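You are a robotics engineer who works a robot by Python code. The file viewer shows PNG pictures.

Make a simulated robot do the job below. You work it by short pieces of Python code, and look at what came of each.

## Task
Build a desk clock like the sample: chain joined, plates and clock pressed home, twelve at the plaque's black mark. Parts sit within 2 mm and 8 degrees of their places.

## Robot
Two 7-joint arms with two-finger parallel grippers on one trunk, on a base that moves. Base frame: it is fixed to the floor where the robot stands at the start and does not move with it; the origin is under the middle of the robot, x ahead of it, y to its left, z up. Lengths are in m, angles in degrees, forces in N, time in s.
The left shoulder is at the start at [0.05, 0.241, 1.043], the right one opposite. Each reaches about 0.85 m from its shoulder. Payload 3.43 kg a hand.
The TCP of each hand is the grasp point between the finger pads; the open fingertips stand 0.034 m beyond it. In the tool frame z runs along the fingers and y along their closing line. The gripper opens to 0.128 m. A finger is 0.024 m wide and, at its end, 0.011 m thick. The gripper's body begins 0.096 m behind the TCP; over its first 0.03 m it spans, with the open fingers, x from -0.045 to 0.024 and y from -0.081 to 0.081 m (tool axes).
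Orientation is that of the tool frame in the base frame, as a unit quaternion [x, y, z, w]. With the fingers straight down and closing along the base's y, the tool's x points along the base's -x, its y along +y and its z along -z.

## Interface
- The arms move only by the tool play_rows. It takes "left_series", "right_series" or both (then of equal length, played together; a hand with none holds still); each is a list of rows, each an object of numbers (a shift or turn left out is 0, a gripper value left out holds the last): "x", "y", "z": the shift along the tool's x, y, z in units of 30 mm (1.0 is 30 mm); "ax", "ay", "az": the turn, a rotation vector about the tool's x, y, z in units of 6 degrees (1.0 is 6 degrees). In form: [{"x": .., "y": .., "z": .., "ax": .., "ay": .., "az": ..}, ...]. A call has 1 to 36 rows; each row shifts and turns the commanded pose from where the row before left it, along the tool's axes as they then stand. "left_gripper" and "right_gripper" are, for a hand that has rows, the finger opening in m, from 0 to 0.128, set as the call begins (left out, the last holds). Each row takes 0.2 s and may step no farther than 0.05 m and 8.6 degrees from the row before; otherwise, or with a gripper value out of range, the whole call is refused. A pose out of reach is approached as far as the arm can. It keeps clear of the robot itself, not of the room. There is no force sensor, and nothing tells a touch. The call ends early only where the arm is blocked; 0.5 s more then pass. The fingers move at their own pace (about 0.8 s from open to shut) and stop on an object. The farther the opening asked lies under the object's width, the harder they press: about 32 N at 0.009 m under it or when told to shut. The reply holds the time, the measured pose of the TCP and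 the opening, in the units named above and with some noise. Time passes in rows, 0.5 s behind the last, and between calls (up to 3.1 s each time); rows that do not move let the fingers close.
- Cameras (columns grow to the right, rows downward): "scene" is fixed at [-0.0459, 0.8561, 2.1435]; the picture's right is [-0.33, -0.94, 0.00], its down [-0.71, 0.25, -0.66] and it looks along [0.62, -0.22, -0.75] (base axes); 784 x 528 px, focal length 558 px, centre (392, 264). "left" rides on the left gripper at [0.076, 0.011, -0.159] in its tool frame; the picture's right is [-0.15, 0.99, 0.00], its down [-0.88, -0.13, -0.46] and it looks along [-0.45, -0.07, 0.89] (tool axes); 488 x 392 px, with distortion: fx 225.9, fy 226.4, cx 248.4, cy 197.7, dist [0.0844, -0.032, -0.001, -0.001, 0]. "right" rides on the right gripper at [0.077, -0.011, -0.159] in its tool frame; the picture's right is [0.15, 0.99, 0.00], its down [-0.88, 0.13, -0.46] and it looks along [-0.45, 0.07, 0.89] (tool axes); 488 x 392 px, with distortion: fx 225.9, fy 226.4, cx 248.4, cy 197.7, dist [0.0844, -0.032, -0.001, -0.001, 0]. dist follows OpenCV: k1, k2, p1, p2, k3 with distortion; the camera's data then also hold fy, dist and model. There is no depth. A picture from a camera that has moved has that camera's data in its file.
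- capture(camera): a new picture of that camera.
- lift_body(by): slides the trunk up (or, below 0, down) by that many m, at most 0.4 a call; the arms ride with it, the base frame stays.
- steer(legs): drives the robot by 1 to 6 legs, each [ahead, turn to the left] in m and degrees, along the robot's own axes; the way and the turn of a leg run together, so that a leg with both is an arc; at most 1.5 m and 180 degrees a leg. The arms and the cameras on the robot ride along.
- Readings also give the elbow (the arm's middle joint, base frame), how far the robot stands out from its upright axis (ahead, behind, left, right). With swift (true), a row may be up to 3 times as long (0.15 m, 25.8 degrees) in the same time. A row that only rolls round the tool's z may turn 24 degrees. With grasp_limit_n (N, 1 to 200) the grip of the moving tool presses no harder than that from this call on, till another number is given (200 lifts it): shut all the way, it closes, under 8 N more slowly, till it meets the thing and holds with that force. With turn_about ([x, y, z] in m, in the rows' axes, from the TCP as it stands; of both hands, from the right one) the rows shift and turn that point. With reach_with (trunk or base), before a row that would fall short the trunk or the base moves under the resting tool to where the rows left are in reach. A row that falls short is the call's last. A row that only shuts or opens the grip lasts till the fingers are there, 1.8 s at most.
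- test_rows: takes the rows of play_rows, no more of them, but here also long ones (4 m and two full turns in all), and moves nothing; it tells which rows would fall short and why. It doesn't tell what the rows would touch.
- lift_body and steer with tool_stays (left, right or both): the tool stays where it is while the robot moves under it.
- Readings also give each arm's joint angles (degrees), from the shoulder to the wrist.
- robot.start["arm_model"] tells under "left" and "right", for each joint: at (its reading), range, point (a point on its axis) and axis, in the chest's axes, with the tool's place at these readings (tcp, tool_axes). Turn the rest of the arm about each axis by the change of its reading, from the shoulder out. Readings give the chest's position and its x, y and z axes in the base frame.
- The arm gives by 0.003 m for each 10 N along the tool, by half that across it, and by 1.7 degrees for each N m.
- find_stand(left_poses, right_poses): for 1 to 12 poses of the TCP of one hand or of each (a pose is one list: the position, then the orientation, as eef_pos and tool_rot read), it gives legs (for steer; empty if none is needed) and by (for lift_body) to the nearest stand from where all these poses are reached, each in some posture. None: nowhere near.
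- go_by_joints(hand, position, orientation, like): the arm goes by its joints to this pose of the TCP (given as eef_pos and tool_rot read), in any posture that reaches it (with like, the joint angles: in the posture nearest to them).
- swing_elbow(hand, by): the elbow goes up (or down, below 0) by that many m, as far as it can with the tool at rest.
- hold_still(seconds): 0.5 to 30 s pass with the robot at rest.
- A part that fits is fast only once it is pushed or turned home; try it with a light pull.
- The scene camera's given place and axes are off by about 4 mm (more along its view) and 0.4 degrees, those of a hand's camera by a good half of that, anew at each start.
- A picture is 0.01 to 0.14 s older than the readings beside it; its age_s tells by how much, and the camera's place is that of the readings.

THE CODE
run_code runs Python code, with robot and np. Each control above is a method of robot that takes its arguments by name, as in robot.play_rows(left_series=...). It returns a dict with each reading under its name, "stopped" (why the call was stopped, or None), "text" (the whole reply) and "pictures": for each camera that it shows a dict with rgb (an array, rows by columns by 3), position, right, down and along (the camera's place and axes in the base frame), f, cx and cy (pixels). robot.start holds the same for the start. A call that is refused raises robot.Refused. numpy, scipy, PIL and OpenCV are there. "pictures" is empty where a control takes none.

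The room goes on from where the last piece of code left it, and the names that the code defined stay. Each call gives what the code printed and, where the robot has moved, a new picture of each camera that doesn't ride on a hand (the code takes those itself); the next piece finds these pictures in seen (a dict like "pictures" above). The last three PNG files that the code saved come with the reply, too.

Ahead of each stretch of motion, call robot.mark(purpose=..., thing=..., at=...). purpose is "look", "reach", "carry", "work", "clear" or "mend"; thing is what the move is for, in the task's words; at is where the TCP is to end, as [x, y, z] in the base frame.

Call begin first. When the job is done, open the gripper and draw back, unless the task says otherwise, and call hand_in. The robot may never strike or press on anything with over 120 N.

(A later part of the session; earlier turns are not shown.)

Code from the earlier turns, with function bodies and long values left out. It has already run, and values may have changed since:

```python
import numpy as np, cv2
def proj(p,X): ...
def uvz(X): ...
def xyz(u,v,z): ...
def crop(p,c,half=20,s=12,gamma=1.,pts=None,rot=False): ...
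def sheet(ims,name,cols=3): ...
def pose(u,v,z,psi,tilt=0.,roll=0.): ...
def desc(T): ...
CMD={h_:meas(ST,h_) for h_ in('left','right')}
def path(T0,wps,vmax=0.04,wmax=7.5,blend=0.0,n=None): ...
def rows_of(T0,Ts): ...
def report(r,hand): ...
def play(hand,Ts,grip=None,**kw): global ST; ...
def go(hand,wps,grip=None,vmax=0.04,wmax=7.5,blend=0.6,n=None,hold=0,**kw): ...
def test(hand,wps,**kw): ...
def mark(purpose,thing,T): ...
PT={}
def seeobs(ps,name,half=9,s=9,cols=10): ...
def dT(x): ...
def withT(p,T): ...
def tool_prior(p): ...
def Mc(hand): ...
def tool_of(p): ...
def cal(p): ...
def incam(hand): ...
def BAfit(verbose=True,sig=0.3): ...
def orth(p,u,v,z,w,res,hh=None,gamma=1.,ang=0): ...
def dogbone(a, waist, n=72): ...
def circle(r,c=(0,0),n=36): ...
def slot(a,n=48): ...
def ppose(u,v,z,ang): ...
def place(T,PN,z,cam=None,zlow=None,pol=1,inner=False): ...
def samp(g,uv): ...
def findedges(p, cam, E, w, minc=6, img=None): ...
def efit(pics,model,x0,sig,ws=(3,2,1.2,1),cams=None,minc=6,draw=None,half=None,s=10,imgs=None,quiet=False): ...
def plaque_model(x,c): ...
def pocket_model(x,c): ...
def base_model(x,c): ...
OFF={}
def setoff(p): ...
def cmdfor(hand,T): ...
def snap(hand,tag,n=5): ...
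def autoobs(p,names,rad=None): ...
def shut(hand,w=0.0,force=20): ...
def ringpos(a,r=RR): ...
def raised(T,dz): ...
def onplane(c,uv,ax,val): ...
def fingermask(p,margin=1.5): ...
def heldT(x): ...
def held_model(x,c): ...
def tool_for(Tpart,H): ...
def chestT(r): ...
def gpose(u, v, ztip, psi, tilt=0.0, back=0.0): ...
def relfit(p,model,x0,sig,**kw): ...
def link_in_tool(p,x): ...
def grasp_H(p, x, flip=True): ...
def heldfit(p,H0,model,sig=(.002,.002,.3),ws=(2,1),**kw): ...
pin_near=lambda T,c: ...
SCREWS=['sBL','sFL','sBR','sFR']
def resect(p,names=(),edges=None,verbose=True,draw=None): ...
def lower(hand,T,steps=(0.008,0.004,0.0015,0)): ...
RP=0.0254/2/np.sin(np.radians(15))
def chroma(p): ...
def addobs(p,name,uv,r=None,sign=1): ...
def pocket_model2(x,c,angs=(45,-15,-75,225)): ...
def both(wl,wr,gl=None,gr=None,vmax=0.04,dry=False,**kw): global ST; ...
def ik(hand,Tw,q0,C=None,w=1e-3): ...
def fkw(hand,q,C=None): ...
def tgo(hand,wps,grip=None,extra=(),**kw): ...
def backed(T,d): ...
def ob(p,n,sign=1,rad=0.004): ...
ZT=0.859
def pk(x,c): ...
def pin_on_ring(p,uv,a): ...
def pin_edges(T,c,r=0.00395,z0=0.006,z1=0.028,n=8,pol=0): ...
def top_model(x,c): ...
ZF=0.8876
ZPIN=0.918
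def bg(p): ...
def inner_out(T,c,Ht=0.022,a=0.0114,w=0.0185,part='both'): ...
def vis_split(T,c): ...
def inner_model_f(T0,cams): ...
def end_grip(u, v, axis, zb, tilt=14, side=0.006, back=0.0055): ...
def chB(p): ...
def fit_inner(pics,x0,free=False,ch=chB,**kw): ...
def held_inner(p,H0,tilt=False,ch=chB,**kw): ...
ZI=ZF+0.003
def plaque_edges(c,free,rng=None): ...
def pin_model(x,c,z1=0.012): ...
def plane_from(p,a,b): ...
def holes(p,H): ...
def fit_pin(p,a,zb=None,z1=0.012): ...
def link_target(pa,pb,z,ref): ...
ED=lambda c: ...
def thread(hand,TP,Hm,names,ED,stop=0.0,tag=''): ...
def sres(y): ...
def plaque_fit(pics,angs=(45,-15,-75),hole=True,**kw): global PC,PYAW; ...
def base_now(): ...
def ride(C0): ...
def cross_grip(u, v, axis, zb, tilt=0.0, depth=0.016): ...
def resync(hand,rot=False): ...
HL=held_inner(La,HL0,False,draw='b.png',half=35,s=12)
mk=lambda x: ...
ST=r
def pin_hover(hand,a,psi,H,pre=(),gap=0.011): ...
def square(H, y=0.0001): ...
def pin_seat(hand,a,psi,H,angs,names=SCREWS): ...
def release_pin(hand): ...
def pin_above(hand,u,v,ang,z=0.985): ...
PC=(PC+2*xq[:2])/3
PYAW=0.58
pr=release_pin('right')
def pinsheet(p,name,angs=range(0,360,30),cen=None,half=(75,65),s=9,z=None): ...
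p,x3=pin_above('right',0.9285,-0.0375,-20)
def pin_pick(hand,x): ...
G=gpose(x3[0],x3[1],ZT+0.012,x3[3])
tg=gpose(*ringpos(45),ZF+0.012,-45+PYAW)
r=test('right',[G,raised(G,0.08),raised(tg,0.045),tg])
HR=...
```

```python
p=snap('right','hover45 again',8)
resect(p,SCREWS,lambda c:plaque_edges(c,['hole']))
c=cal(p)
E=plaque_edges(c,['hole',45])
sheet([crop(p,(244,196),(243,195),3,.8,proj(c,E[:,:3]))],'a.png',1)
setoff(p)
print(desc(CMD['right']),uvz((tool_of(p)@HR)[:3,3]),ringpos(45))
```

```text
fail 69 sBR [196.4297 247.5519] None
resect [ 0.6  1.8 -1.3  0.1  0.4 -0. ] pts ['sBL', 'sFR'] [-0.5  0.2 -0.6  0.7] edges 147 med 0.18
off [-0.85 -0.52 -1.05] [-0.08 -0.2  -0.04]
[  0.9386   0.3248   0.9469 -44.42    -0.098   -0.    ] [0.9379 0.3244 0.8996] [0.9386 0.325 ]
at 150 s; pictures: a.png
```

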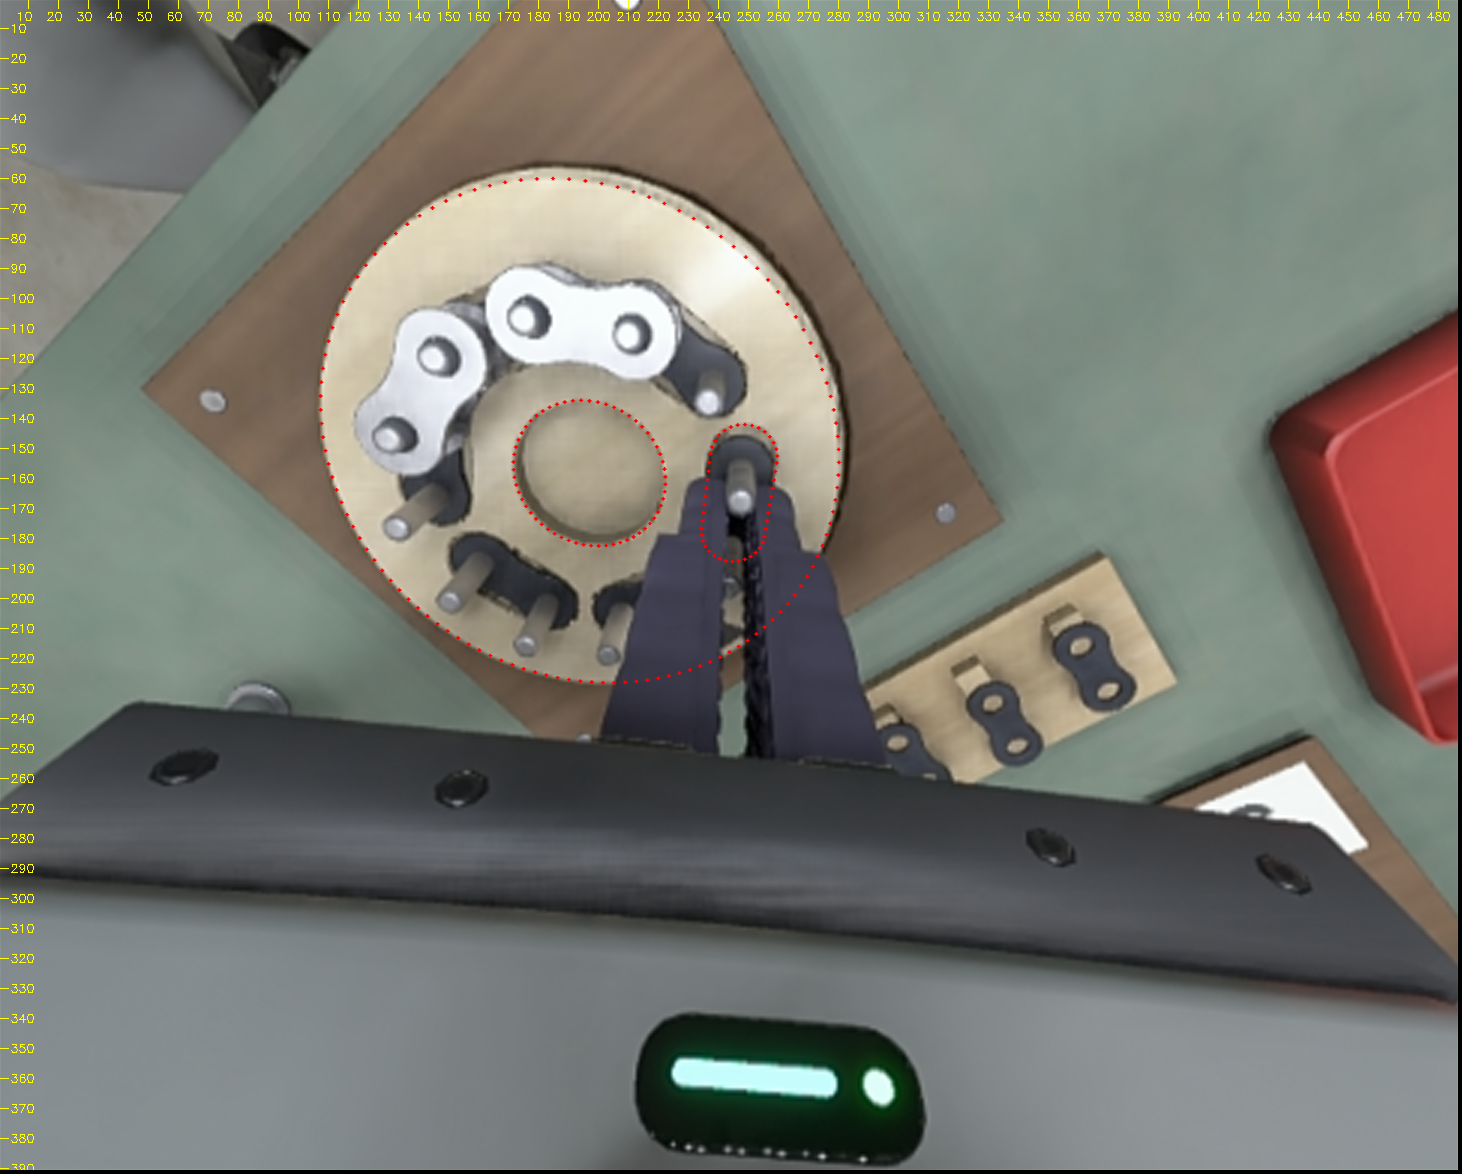

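```python
E=plaque_edges(c,[45])
pts=[place(ppose(*ringpos(a,RP),ZPIN,0),circle(.003,n=12),0)[:,:3] for a in range(0,360,30) if a not in (30,60)]
sheet([crop(p,(243,155),(30,30),12,.8),crop(p,(243,155),(30,30),12,.8,proj(c,E[:,:3])),crop(p,(190,160),(72,72),5,.8,proj(c,np.vstack(pts)))],'a.png',2)
```

```text
at 150 s; pictures: a.png
```

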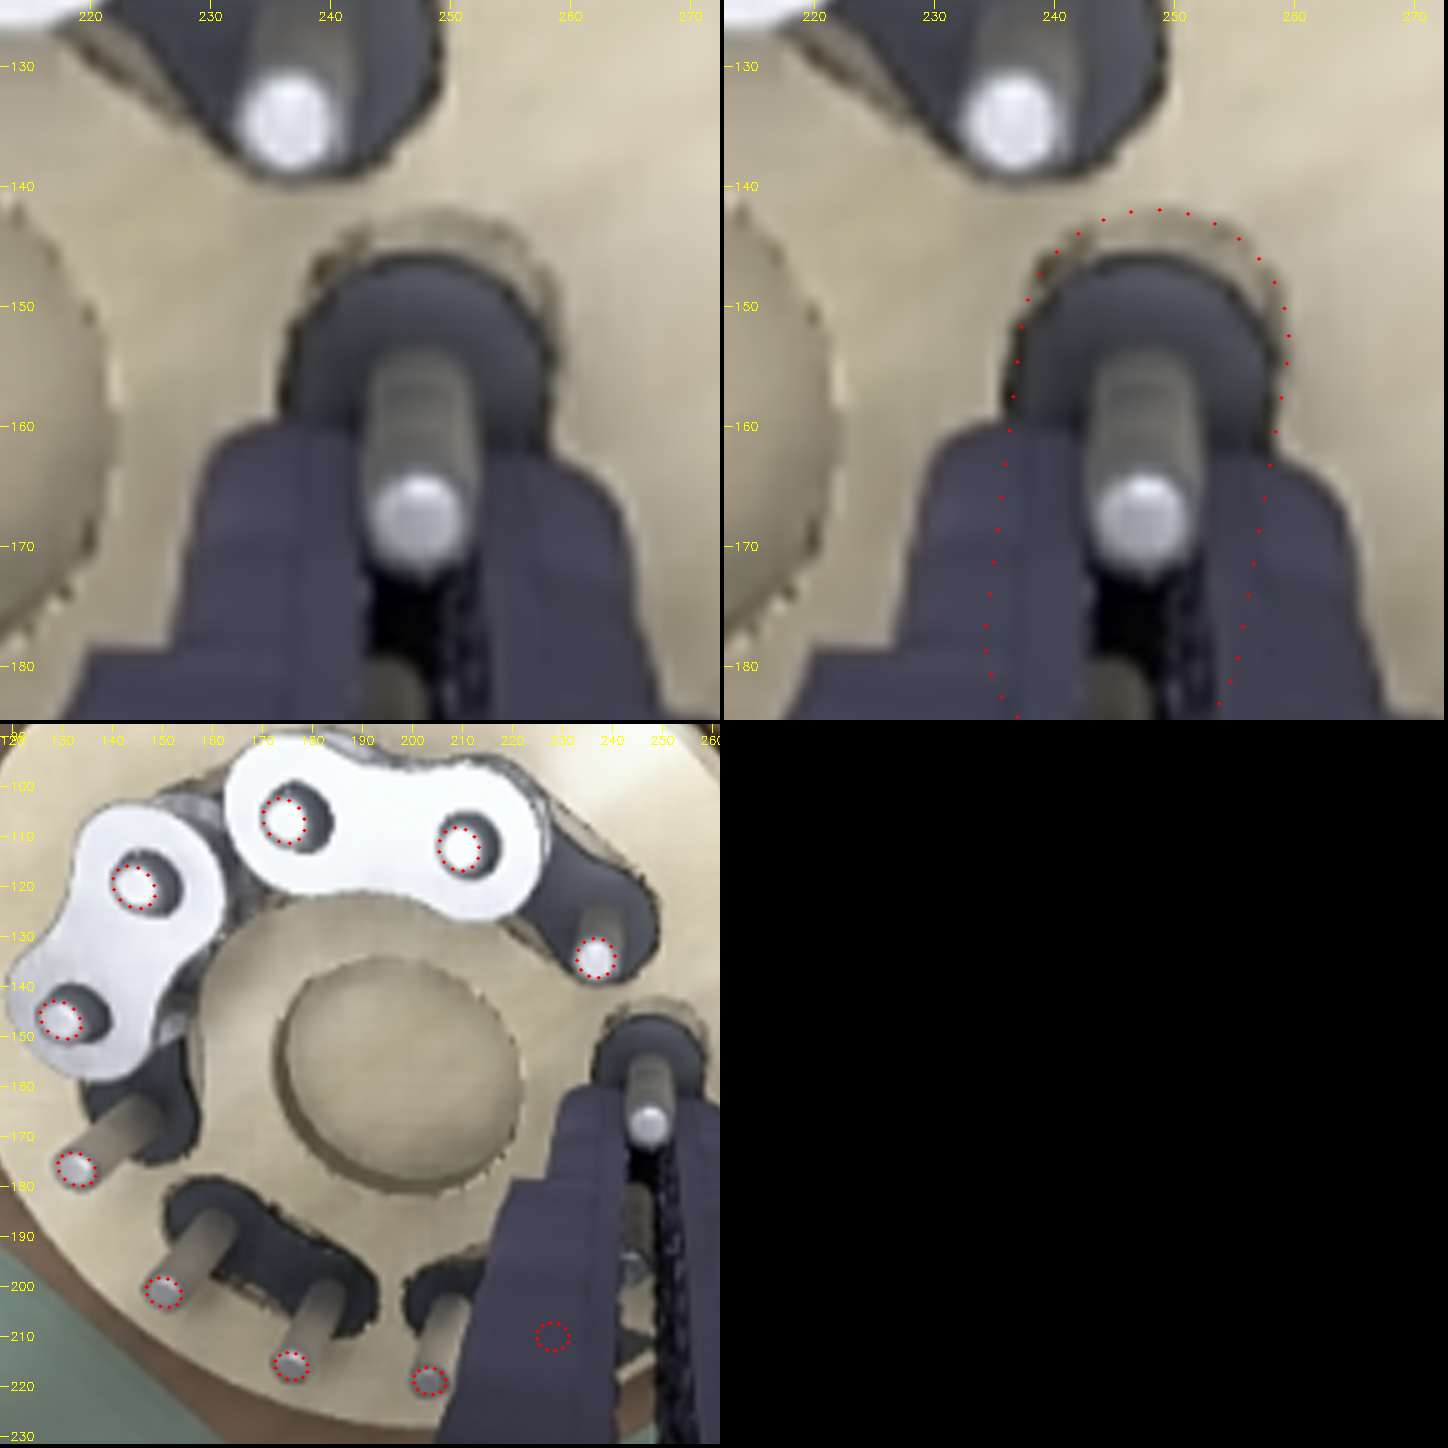

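```python
mark('carry','pin link',tool_for(ppose(*ringpos(45),ZF,-45+PYAW+180),HR))
p=pin_seat('right',45,-45,HR,['hole'],['sBL','sFR','sFL'])
c=cal(p);E=plaque_edges(c,[45])
pts=[place(ppose(*ringpos(a,RP),ZPIN,0),circle(.003,n=12),0)[:,:3] for a in range(0,360,30)]
sheet([crop(p,(243,155),(30,30),12,.8),crop(p,(243,155),(30,30),12,.8,proj(c,E[:,:3])),crop(p,(190,160),(72,72),5,.8,proj(c,np.vstack(pts)))],'a.png',2)
```

```text
right t 150.8 meas [  0.9384   0.3256   0.9335 -44.3693   0.1123   0.0229] | meas-cmd mm [-1.1  0.2 -0.9] deg [0.01 0.41 0.1 ] grip 0.0066 q [97.2, -2.5, -96.9, 85.2, 97.8, -83.5, 130.7] chest z 1.1656 stopped None
   ["right joints allow a turn about the tool's z of: [40.0, -300.0]"]
resect [-0.1  0.7 -1.  -0.3  0.4  0. ] pts ['sBL', 'sFR'] [-0.3  0.4 -0.5  0.6] edges 151 med 0.22
link at [0.9387 0.3251 0.8879] pocket [0.9386 0.325 ] 0.8876
at 151 s; pictures: scene, a.png
```

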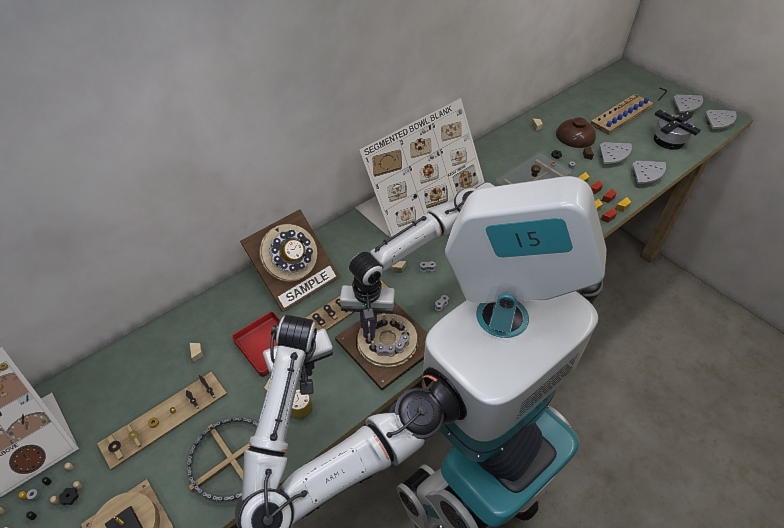

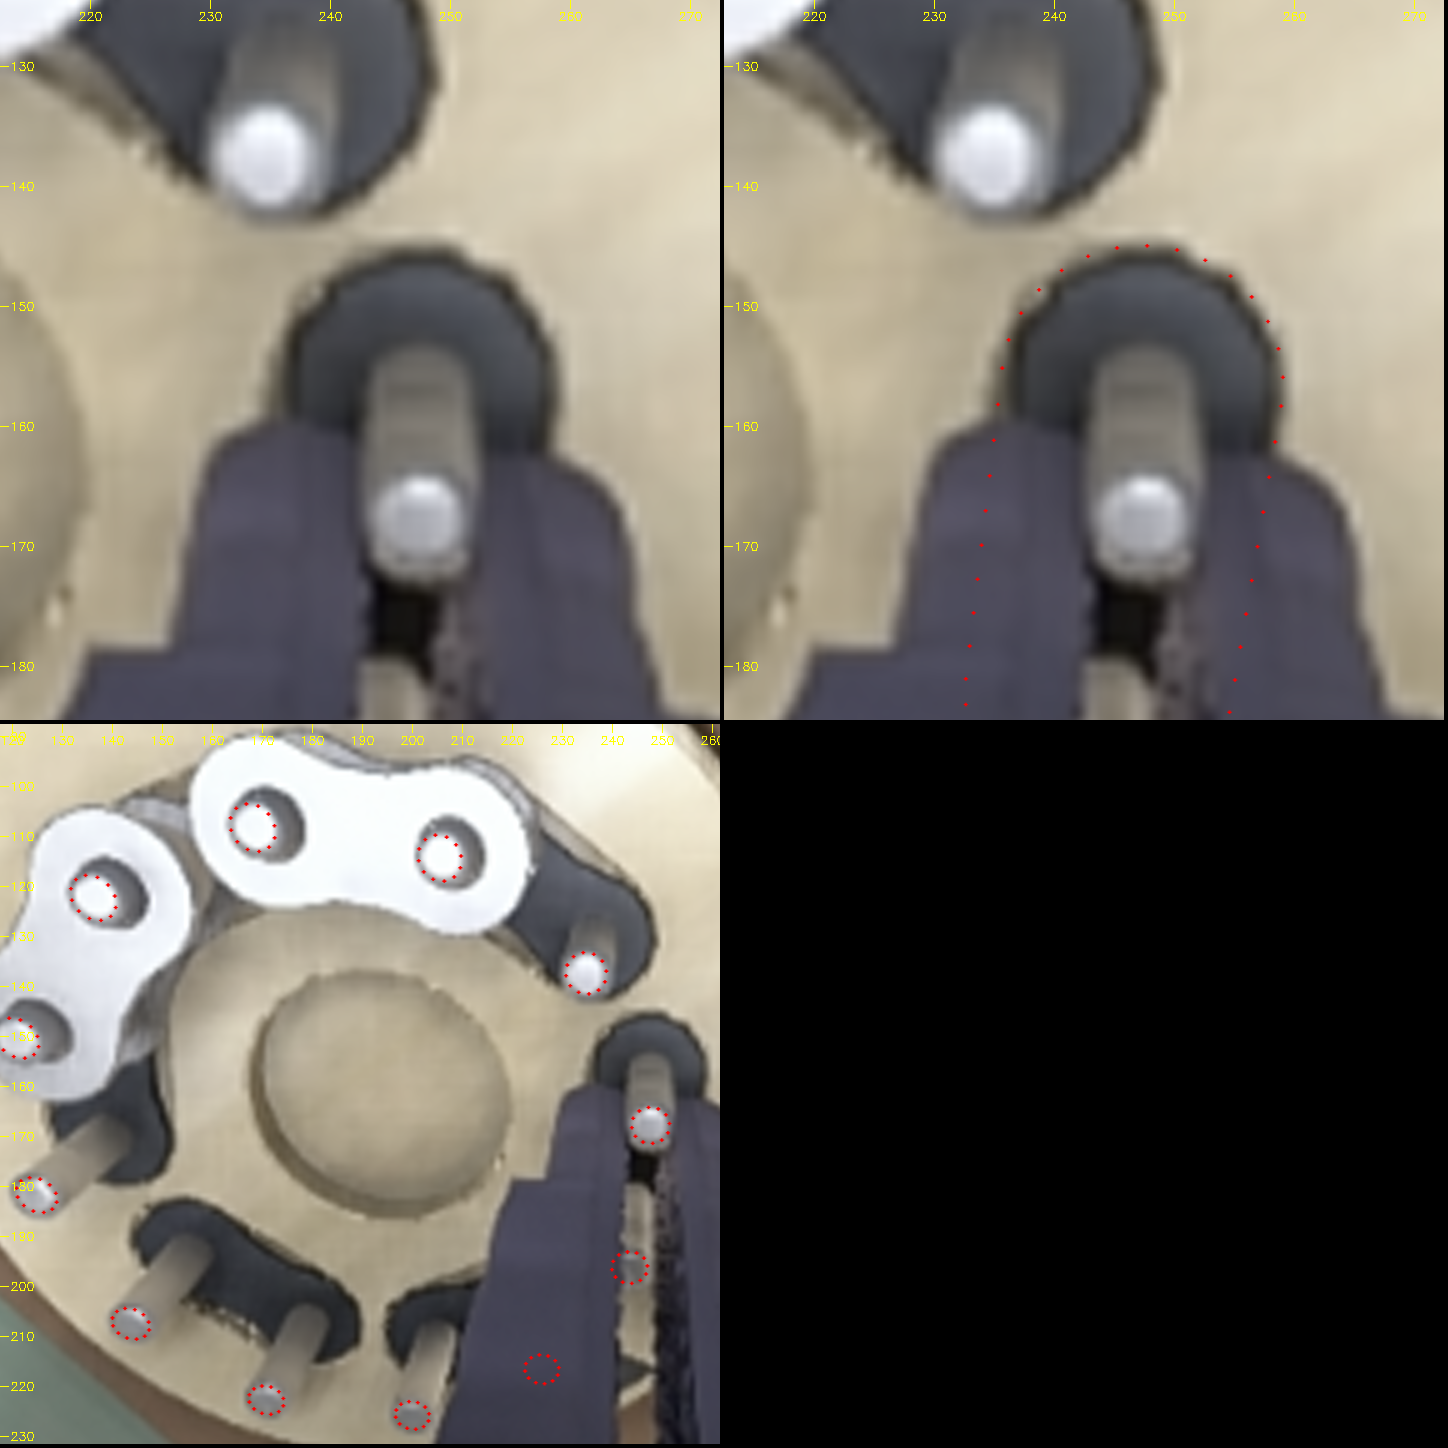

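```python
p=release_pin('right')
resect(p,['sBL','sFR','sFL'],lambda c:plaque_edges(c,['hole']))
pinsheet(p,'a.png')
P45=p
for a in (60,90): fit_pin(p,a)
print(np.round(HL,4))
print(desc(CMD['left']),ST['left_joints'] if 'left_joints' in ST else [k for k in ST.keys()])
```

```text
right t 152.0 meas [  0.9384   0.3254   0.9334 -44.3693   0.1123   0.0229] | meas-cmd mm [-1.   0.1 -1. ] deg [0.01 0.41 0.1 ] grip 0.0246 q [97.1, -2.4, -96.9, 85.1, 97.7, -83.5, 130.7] chest z 1.1657 stopped None
   ["right joints allow a turn about the tool's z of: [40.0, -300.0]"]
resect [-0.1  0.7 -0.9 -0.3  0.2  0. ] pts ['sBL', 'sFR'] [-0.3  0.5 -0.4  0.7] edges 135 med 0.17
fit [0.9298 0.3336 0.0039] sd [0.0001 0.0001 0.0001] n 26 med px 0.08
pin 60 [ 0.32 -0.2 ]
fit [0.9053 0.3399 0.0039] sd [0.0002 0.0002 0.0001] n 21 med px 0.07
pin 90 [ 0.34 -0.29]
[[ 0.9626 -0.0039 -0.271   0.0057]
 [-0.005  -1.     -0.0035  0.0005]
 [-0.2709  0.0047 -0.9626  0.0416]
 [ 0.      0.      0.      1.    ]]
[  0.8708   0.5651   1.0754 -15.365   16.       0.    ] ['stopped', 'text', 't', 'left_eef_pos', 'left_tool_rot', 'left_grip_width', 'left_joint angles', 'left_elbow', 'right_eef_pos', 'right_tool_rot', 'right_grip_width', 'right_joint angles', 'right_elbow', "right joints allow a turn about the tool's z of", 'trunk travel left (down, up)', 'robot x, y, heading', 'stands out', 'chest position', 'chest axes', 'pictures']
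at 152 s; pictures: scene, a.png
```

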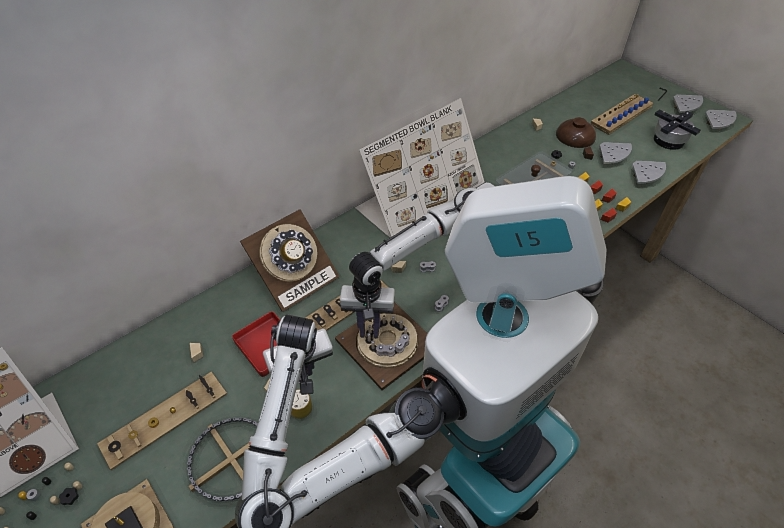

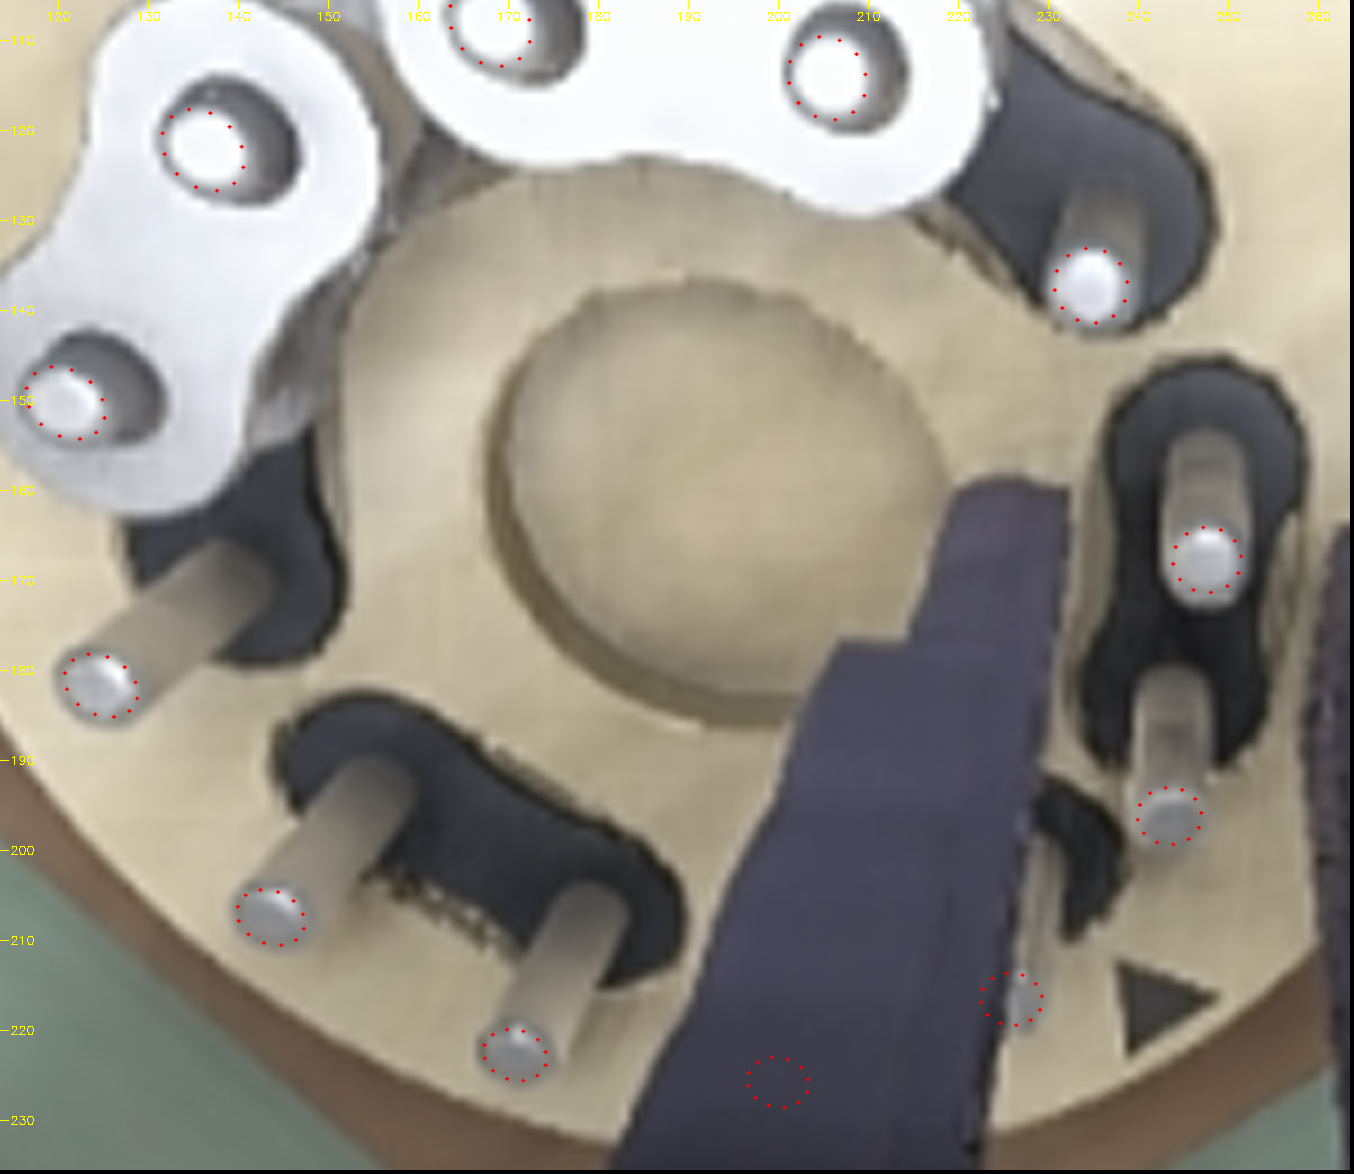

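```python
def both2(wl,wr,gl=None,gr=None,dl=0,dr=0,vmax=0.04,dry=False,**kw):
    global ST
    a=[CMD['left']]*dl+path(CMD['left'],wl,vmax,blend=.6);b=[CMD['right']]*dr+path(CMD['right'],wr,vmax,blend=.6);n=max(len(a),len(b))
    if len(a)<n: a=[CMD['left']]*dl+path(CMD['left'],wl,vmax,blend=.6,n=n-dl)
    if len(b)<n: b=[CMD['right']]*dr+path(CMD['right'],wr,vmax,blend=.6,n=n-dr)
    A=dict(left_series=rows_of(CMD['left'],a),right_series=rows_of(CMD['right'],b))
    t=robot.test_rows(**A)['text'];print(n,t,'least TCP gap %.3f'%min(np.linalg.norm((x[:3,3]-y[:3,3])[:2]) for x,y in zip(a,b)))
    if dry or 'every row' not in t: return None
    if gl is not None: A['left_gripper']=gl
    if gr is not None: A['right_gripper']=gr
    r=robot.play_rows(**A,**kw);ST=r;CMD['left']=a[-1].copy();CMD['right']=b[-1].copy();report(r,'left');report(r,'right');return r
hov=ZPIN+0.005-ZI
TP75=ppose(*ringpos(75),ZI,-15+PYAW+180);tgL=tool_for(TP75,HL)
print(desc(tgL))
gR=cross_grip(1.033,0.027,53,ZT,0,0.020);print(desc(gR))
wl=[raised(tgL,hov+0.045),raised(tgL,hov)]
wr=[raised(CMD['right'],0.058),raised(gR,0.085),raised(gR,0.034)]
both2(wl,wr,dl=4,dry=True)
test('left',wl+[tgL]); test('right',wr+[gR])
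s=seen['scene']
sheet([crop(s,(420,285),(50,45),8,.8)],'a.png',1)
```

```text
[  0.9115   0.3382   0.9322 -14.6515  15.7214  -0.2061]
[ 1.033   0.027   0.8948 53.     -0.      0.    ]
18 every row is in reach least TCP gap 0.250
10 left hand would fall short: row 7, 10 (row 7: the arm would meet the other arm; short by 0.029 m and 0.0 degrees; no clear posture reaches the last pose from here; it does with the base 0.1 m ahead and 0.0 to the left and the trunk moved by -0.3; it does with the tool turned by [14.0, 2.0, 4.0] degrees about the base axes; with reach_with the robot looks for a place from which the rows are in reach)
19 every row is in reach
at 152 s; pictures: scene, a.png
```

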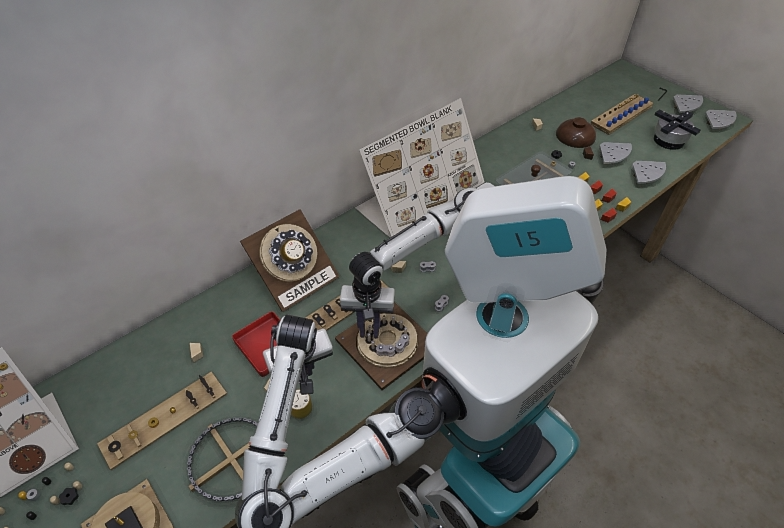

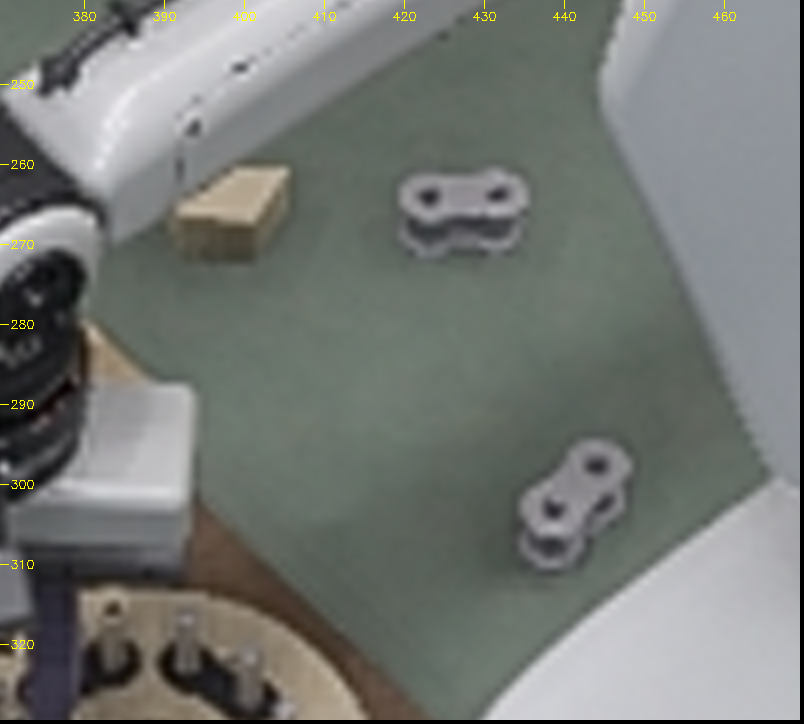

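```python
mark('carry','inner link',tgL)
r=both2(wl,wr,gr=0.040,dl=4)
pL=snap('left','hover inner 75',8);pR=snap('right','over i3',8)
resect(pL,SCREWS,lambda c:plaque_edges(c,['hole']))
cL=cal(pL)
pts=[place(ppose(*ringpos(a,RP),ZPIN,0),circle(.003,n=12),0)[:,:3] for a in range(0,360,30)]
sheet([crop(pL,(244,196),(243,195),3,.8,proj(cL,np.vstack(pts+[plaque_edges(cL,['hole'])[:,:3]])))],'a.png',1)
print(holes(pL,HL))
x=fit_inner([pR],[1.033,0.027,53],ws=(6,4,2,1.2),draw='b.png',half=45,s=8)
```

```text
18 every row is in reach least TCP gap 0.250
left t 156.1 meas [  0.9108   0.3373   0.9659 -14.6248  15.6276  -0.5694] | meas-cmd mm [-0.7 -0.9  1.3] deg [ 0.03 -0.09 -0.36] grip 0.023 q [94.5, 38.7, -89.5, 132.3, 79.6, -86.7, 79.7] chest z 1.1704 stopped None
   ["left joints allow a turn about the tool's z of: [250.0, -90.0]", "right joints allow a turn about the tool's z of: [170.0, -170.0]"]
right t 156.1 meas [ 1.0324  0.0268  0.9285 52.9212 -0.3212 -0.0445] | meas-cmd mm [-0.6 -0.2 -0.3] deg [-0.08 -0.32 -0.04] grip 0.0392 q [90.7, 42.1, -91.8, 94.9, 90.3, -88.9, -0.6] chest z 1.1704 stopped None
   ["left joints allow a turn about the tool's z of: [250.0, -90.0]", "right joints allow a turn about the tool's z of: [170.0, -170.0]"]
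resect [ 1.9  0.1  1.6 -0.6 -0.3  0.1] pts ['sBL', 'sFL', 'sBR', 'sFR'] [-0.3  0.4 -0.3  0.7 -0.2  0.5 -0.1  0.8] edges 135 med 0.23
[[249.7682 194.3114]
 [245.8154 171.8836]]
fit [ 1.0308  0.0268 53.8594  0.0218  0.0113  0.0179] sd [0.0001 0.0001 0.22   0.     0.     0.0002] n 79 med px 0.09
at 156 s; pictures: scene, a.png, b.png
```

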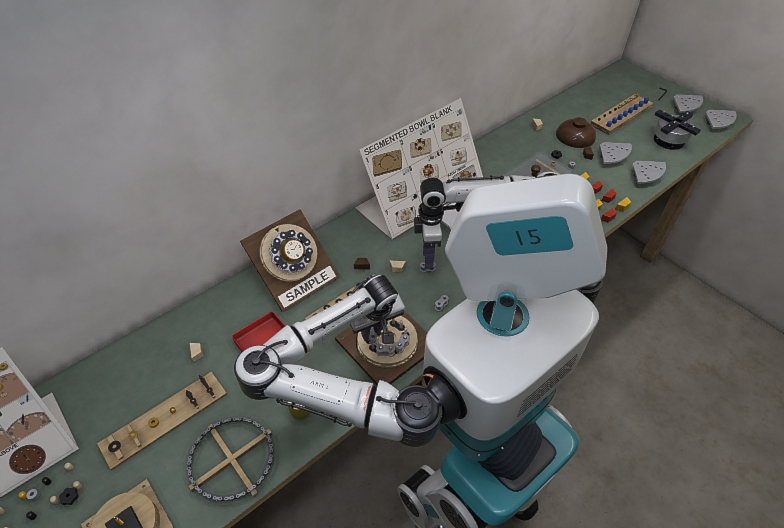

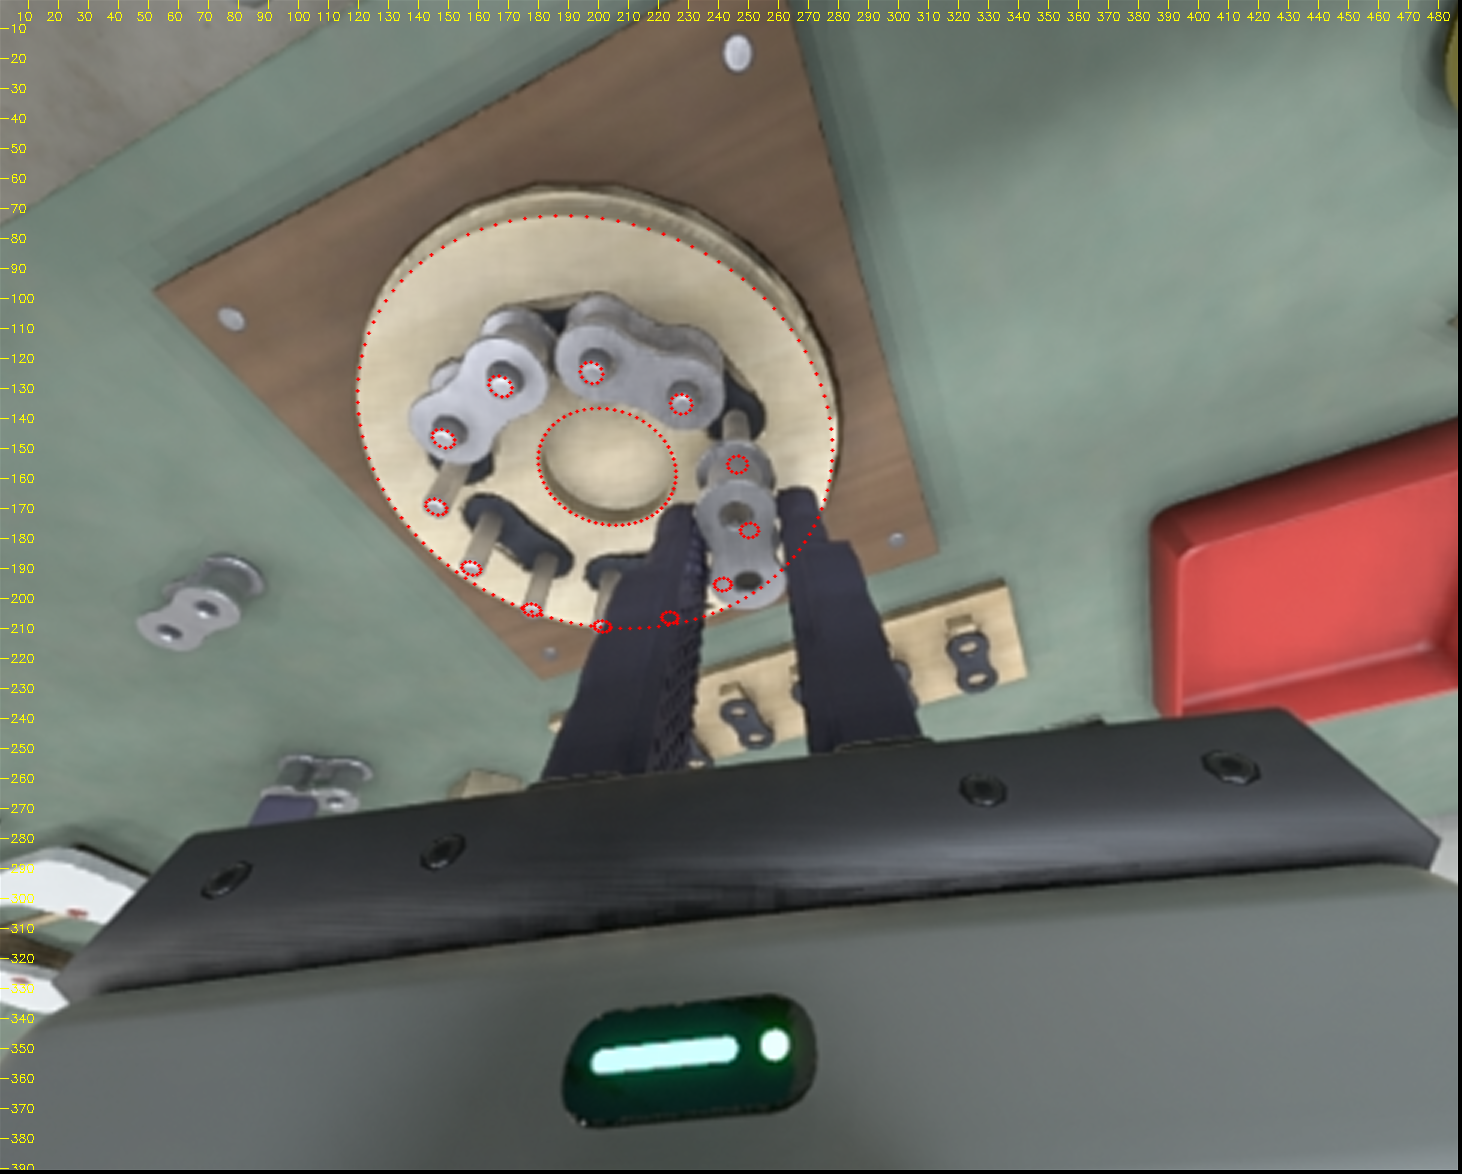

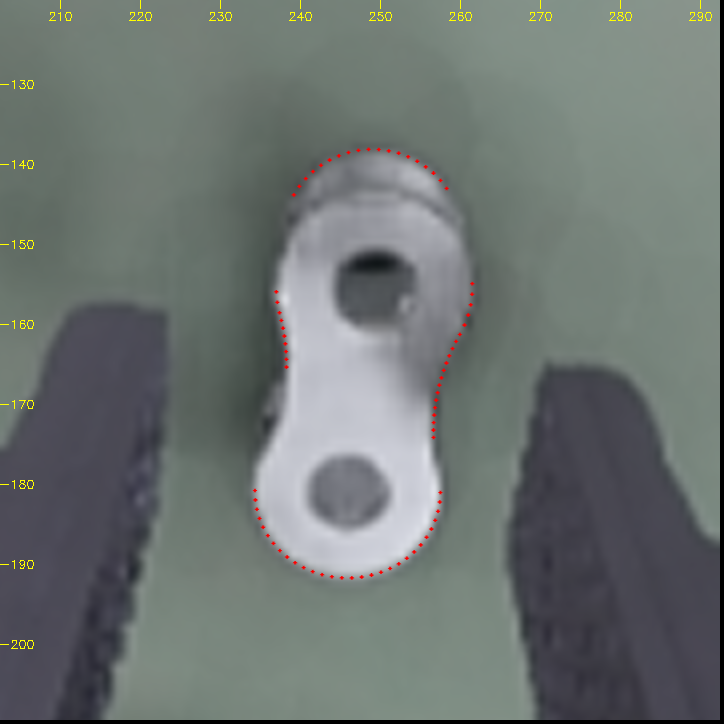

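```python
XI3=x.copy()
setoff(pL)
pa=ringpos(60,RP)+[0.00015,-0.0001];pb=ringpos(90,RP)+[0.00015,-0.0001]
TP,ang=link_target(pa,pb,ZI,165);print(ang)
ED=lambda c:plaque_edges(c,['hole'])
mark('carry','inner link',tool_for(TP,HL))
p,X=thread('left',TP,HL,SCREWS,ED,tag='75')
c=cal(p)
sheet([crop(p,(235,160),(55,55),8,.8)],'a.png',1)
```

```text
off [-1.28 -0.37  0.81] [-0.19  0.18 -0.06]
165.57999999999993
left t 157.4 meas [  0.9124   0.3382   0.9524 -14.6263  15.5142  -0.5625] | meas-cmd mm [-0.6 -0.3 -0.4] deg [ 0.03 -0.33 -0.59] grip 0.023 q [92.9, 38.9, -90.7, 132.2, 77.3, -85.9, 79.7] chest z 1.1704 stopped None
   ["left joints allow a turn about the tool's z of: [250.0, -90.0]"]
resect [ 1.1  0.5 -0.1 -0.5 -0.5  0.3] pts ['sBL', 'sFL', 'sBR', 'sFR'] [-0.3  0.6 -0.2  0.7 -0.2  0.5 -0.2  0.8] edges 128 med 0.22
part at [0.9172 0.3371 0.9111] target [0.9174 0.3369 0.8906] [[249.7873 194.2483]
 [245.8065 171.7293]]
at 157 s; pictures: scene, a.png
```

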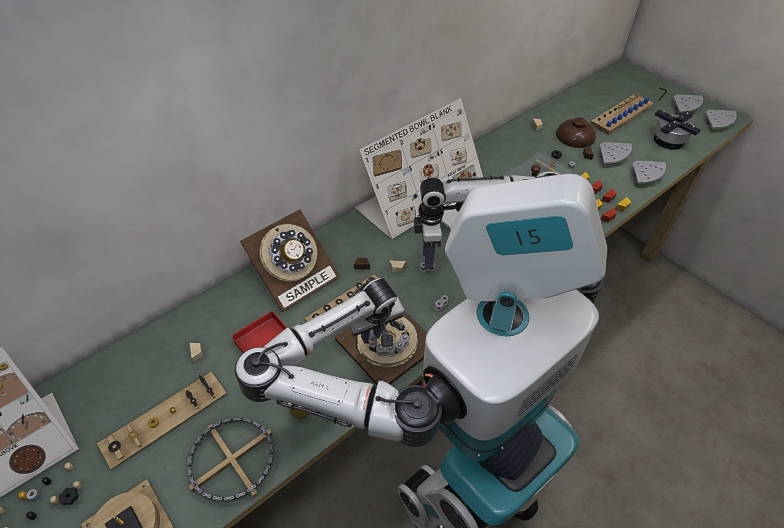

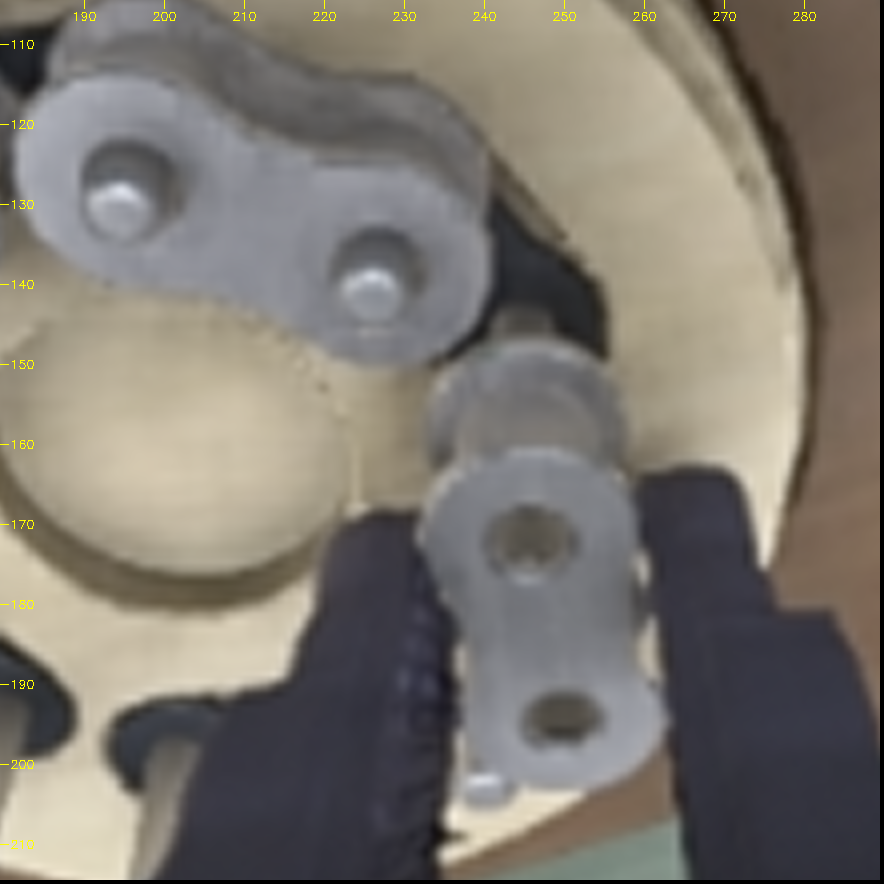

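```python
def seat_inner(hand,X,TP,Hm,names,tag=''):
    d=X[2]-ZI+0.0002;e=xyz(*(uvz(TP[:3,3])[:2]-X[:2]),0)*0.7;C=CMD[hand].copy()
    Ts=[]
    for f in (.2,.45,.7,.9,1):
        T=raised(C,-d*f);T[:3,3]+=e*min(1,2*f);Ts.append(T)
    play(hand,Ts)
    p=snap(hand,'seat '+tag);resect(p,names,ED);X=uvz((tool_of(p)@Hm)[:3,3]);print('part at',X,'target',uvz(TP[:3,3]),holes(p,Hm))
    return p,X
p,X=seat_inner('left',X,TP,HL,SCREWS,'75')
c=cal(p)
pts=[place(ppose(*ringpos(a,RP),ZPIN,0),circle(.003,n=12),0)[:,:3] for a in range(0,360,30)]
sheet([crop(p,(215,165),(75,60),8,.8,proj(c,np.vstack(pts)))],'a.png',1)
```

```text
left t 158.6 meas [  0.9129   0.3379   0.9323 -14.6233  15.7409  -0.5764] | meas-cmd mm [-0.1 -0.4  0.2] deg [ 0.04 -0.11 -0.61] grip 0.023 q [90.5, 38.9, -92.7, 132.3, 73.3, -84.6, 80.2] chest z 1.1705 stopped None
   ["left joints allow a turn about the tool's z of: [260.0, -100.0]"]
resect [ 1.9  0.8 -0.5 -0.  -0.3  0.2] pts ['sBL', 'sFL', 'sBR', 'sFR'] [-0.1  0.7 -0.2  0.7 -0.2  0.5 -0.4  1. ] edges 121 med 0.17
part at [0.9172 0.3373 0.8915] target [0.9174 0.3369 0.8906] [[249.5879 193.7607]
 [245.8667 170.9474]]
at 159 s; pictures: scene, a.png
```

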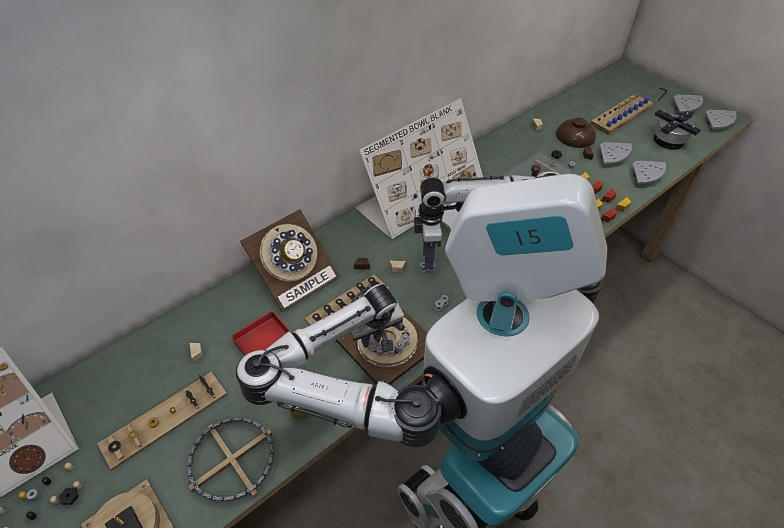

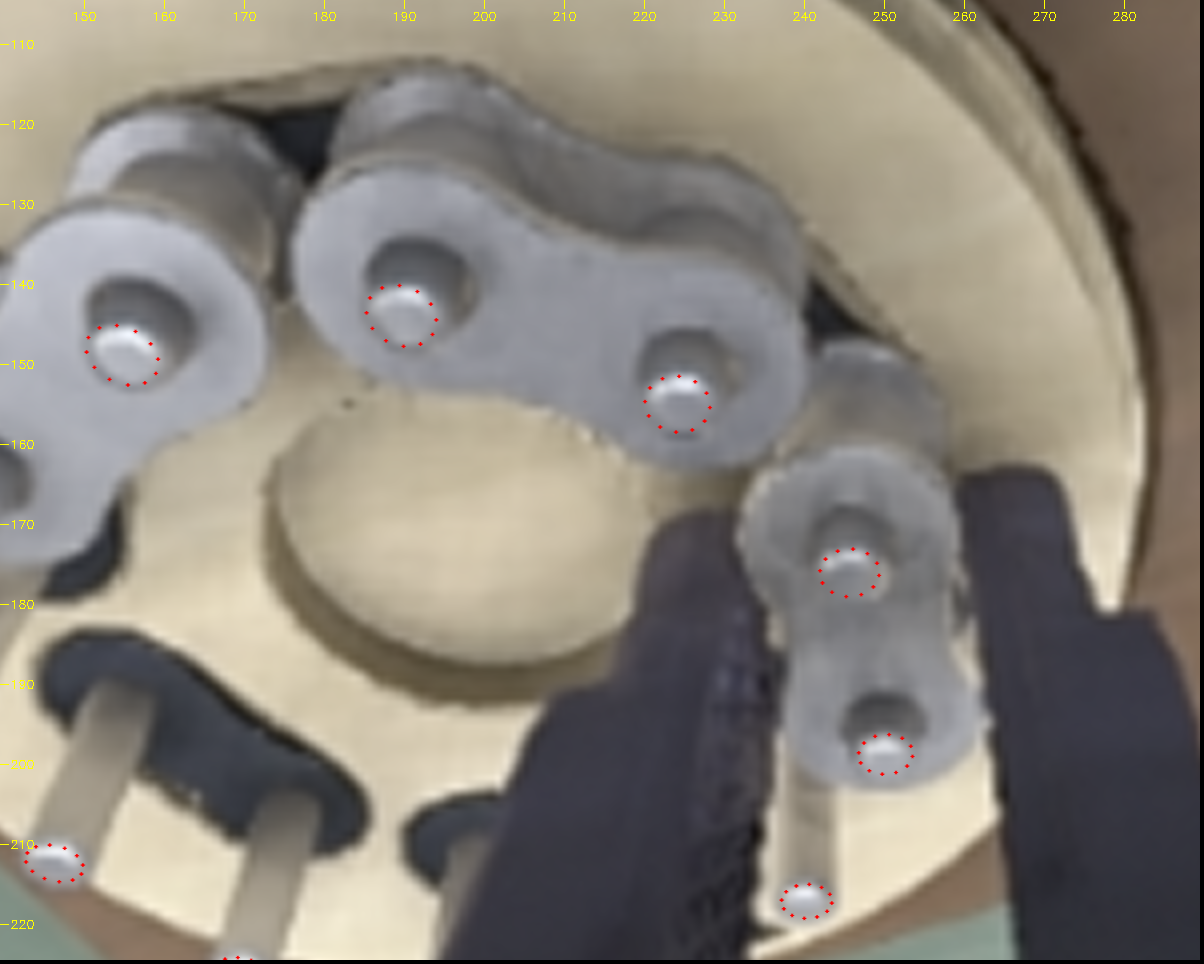

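```python
park=pose(0.97,0.55,1.03,0,0)
mark('clear','inner link',park)
shut('left',0.032)
p=snap('left','released 75',8);resect(p,SCREWS,ED);pinsheet(p,'a.png')
setoff(pR)
gR=cmdfor('right',cross_grip(XI3[0],XI3[1],XI3[2],ZT,0,0.0195))
wl=[raised(CMD['left'],0.06),park];wr=[raised(gR,0.022),gR]
both2(wl,wr,dry=True)
```

```text
left t 159.6 meas [  0.912    0.3384   0.9324 -14.741   15.7424  -0.5602] | meas-cmd mm [-1.   0.1  0.3] deg [-0.08 -0.1  -0.59] grip 0.0319 q [90.4, 38.9, -92.9, 132.5, 72.9, -84.6, 80.4] chest z 1.1703 stopped None
   ["left joints allow a turn about the tool's z of: [260.0, -100.0]"]
fail 76 sBR [177.6899 236.3601] None
resect [ 1.4  0.2  0.5 -0.2  0.2 -0. ] pts ['sBL', 'sFL', 'sFR'] [-0.1  0.6 -0.2  0.8 -0.3  0.9] edges 114 med 0.20
off [-0.62 -1.06  0.48] [-0.31  0.12 -0.01]
9 every row is in reach least TCP gap 0.334
at 160 s; pictures: scene, a.png
```

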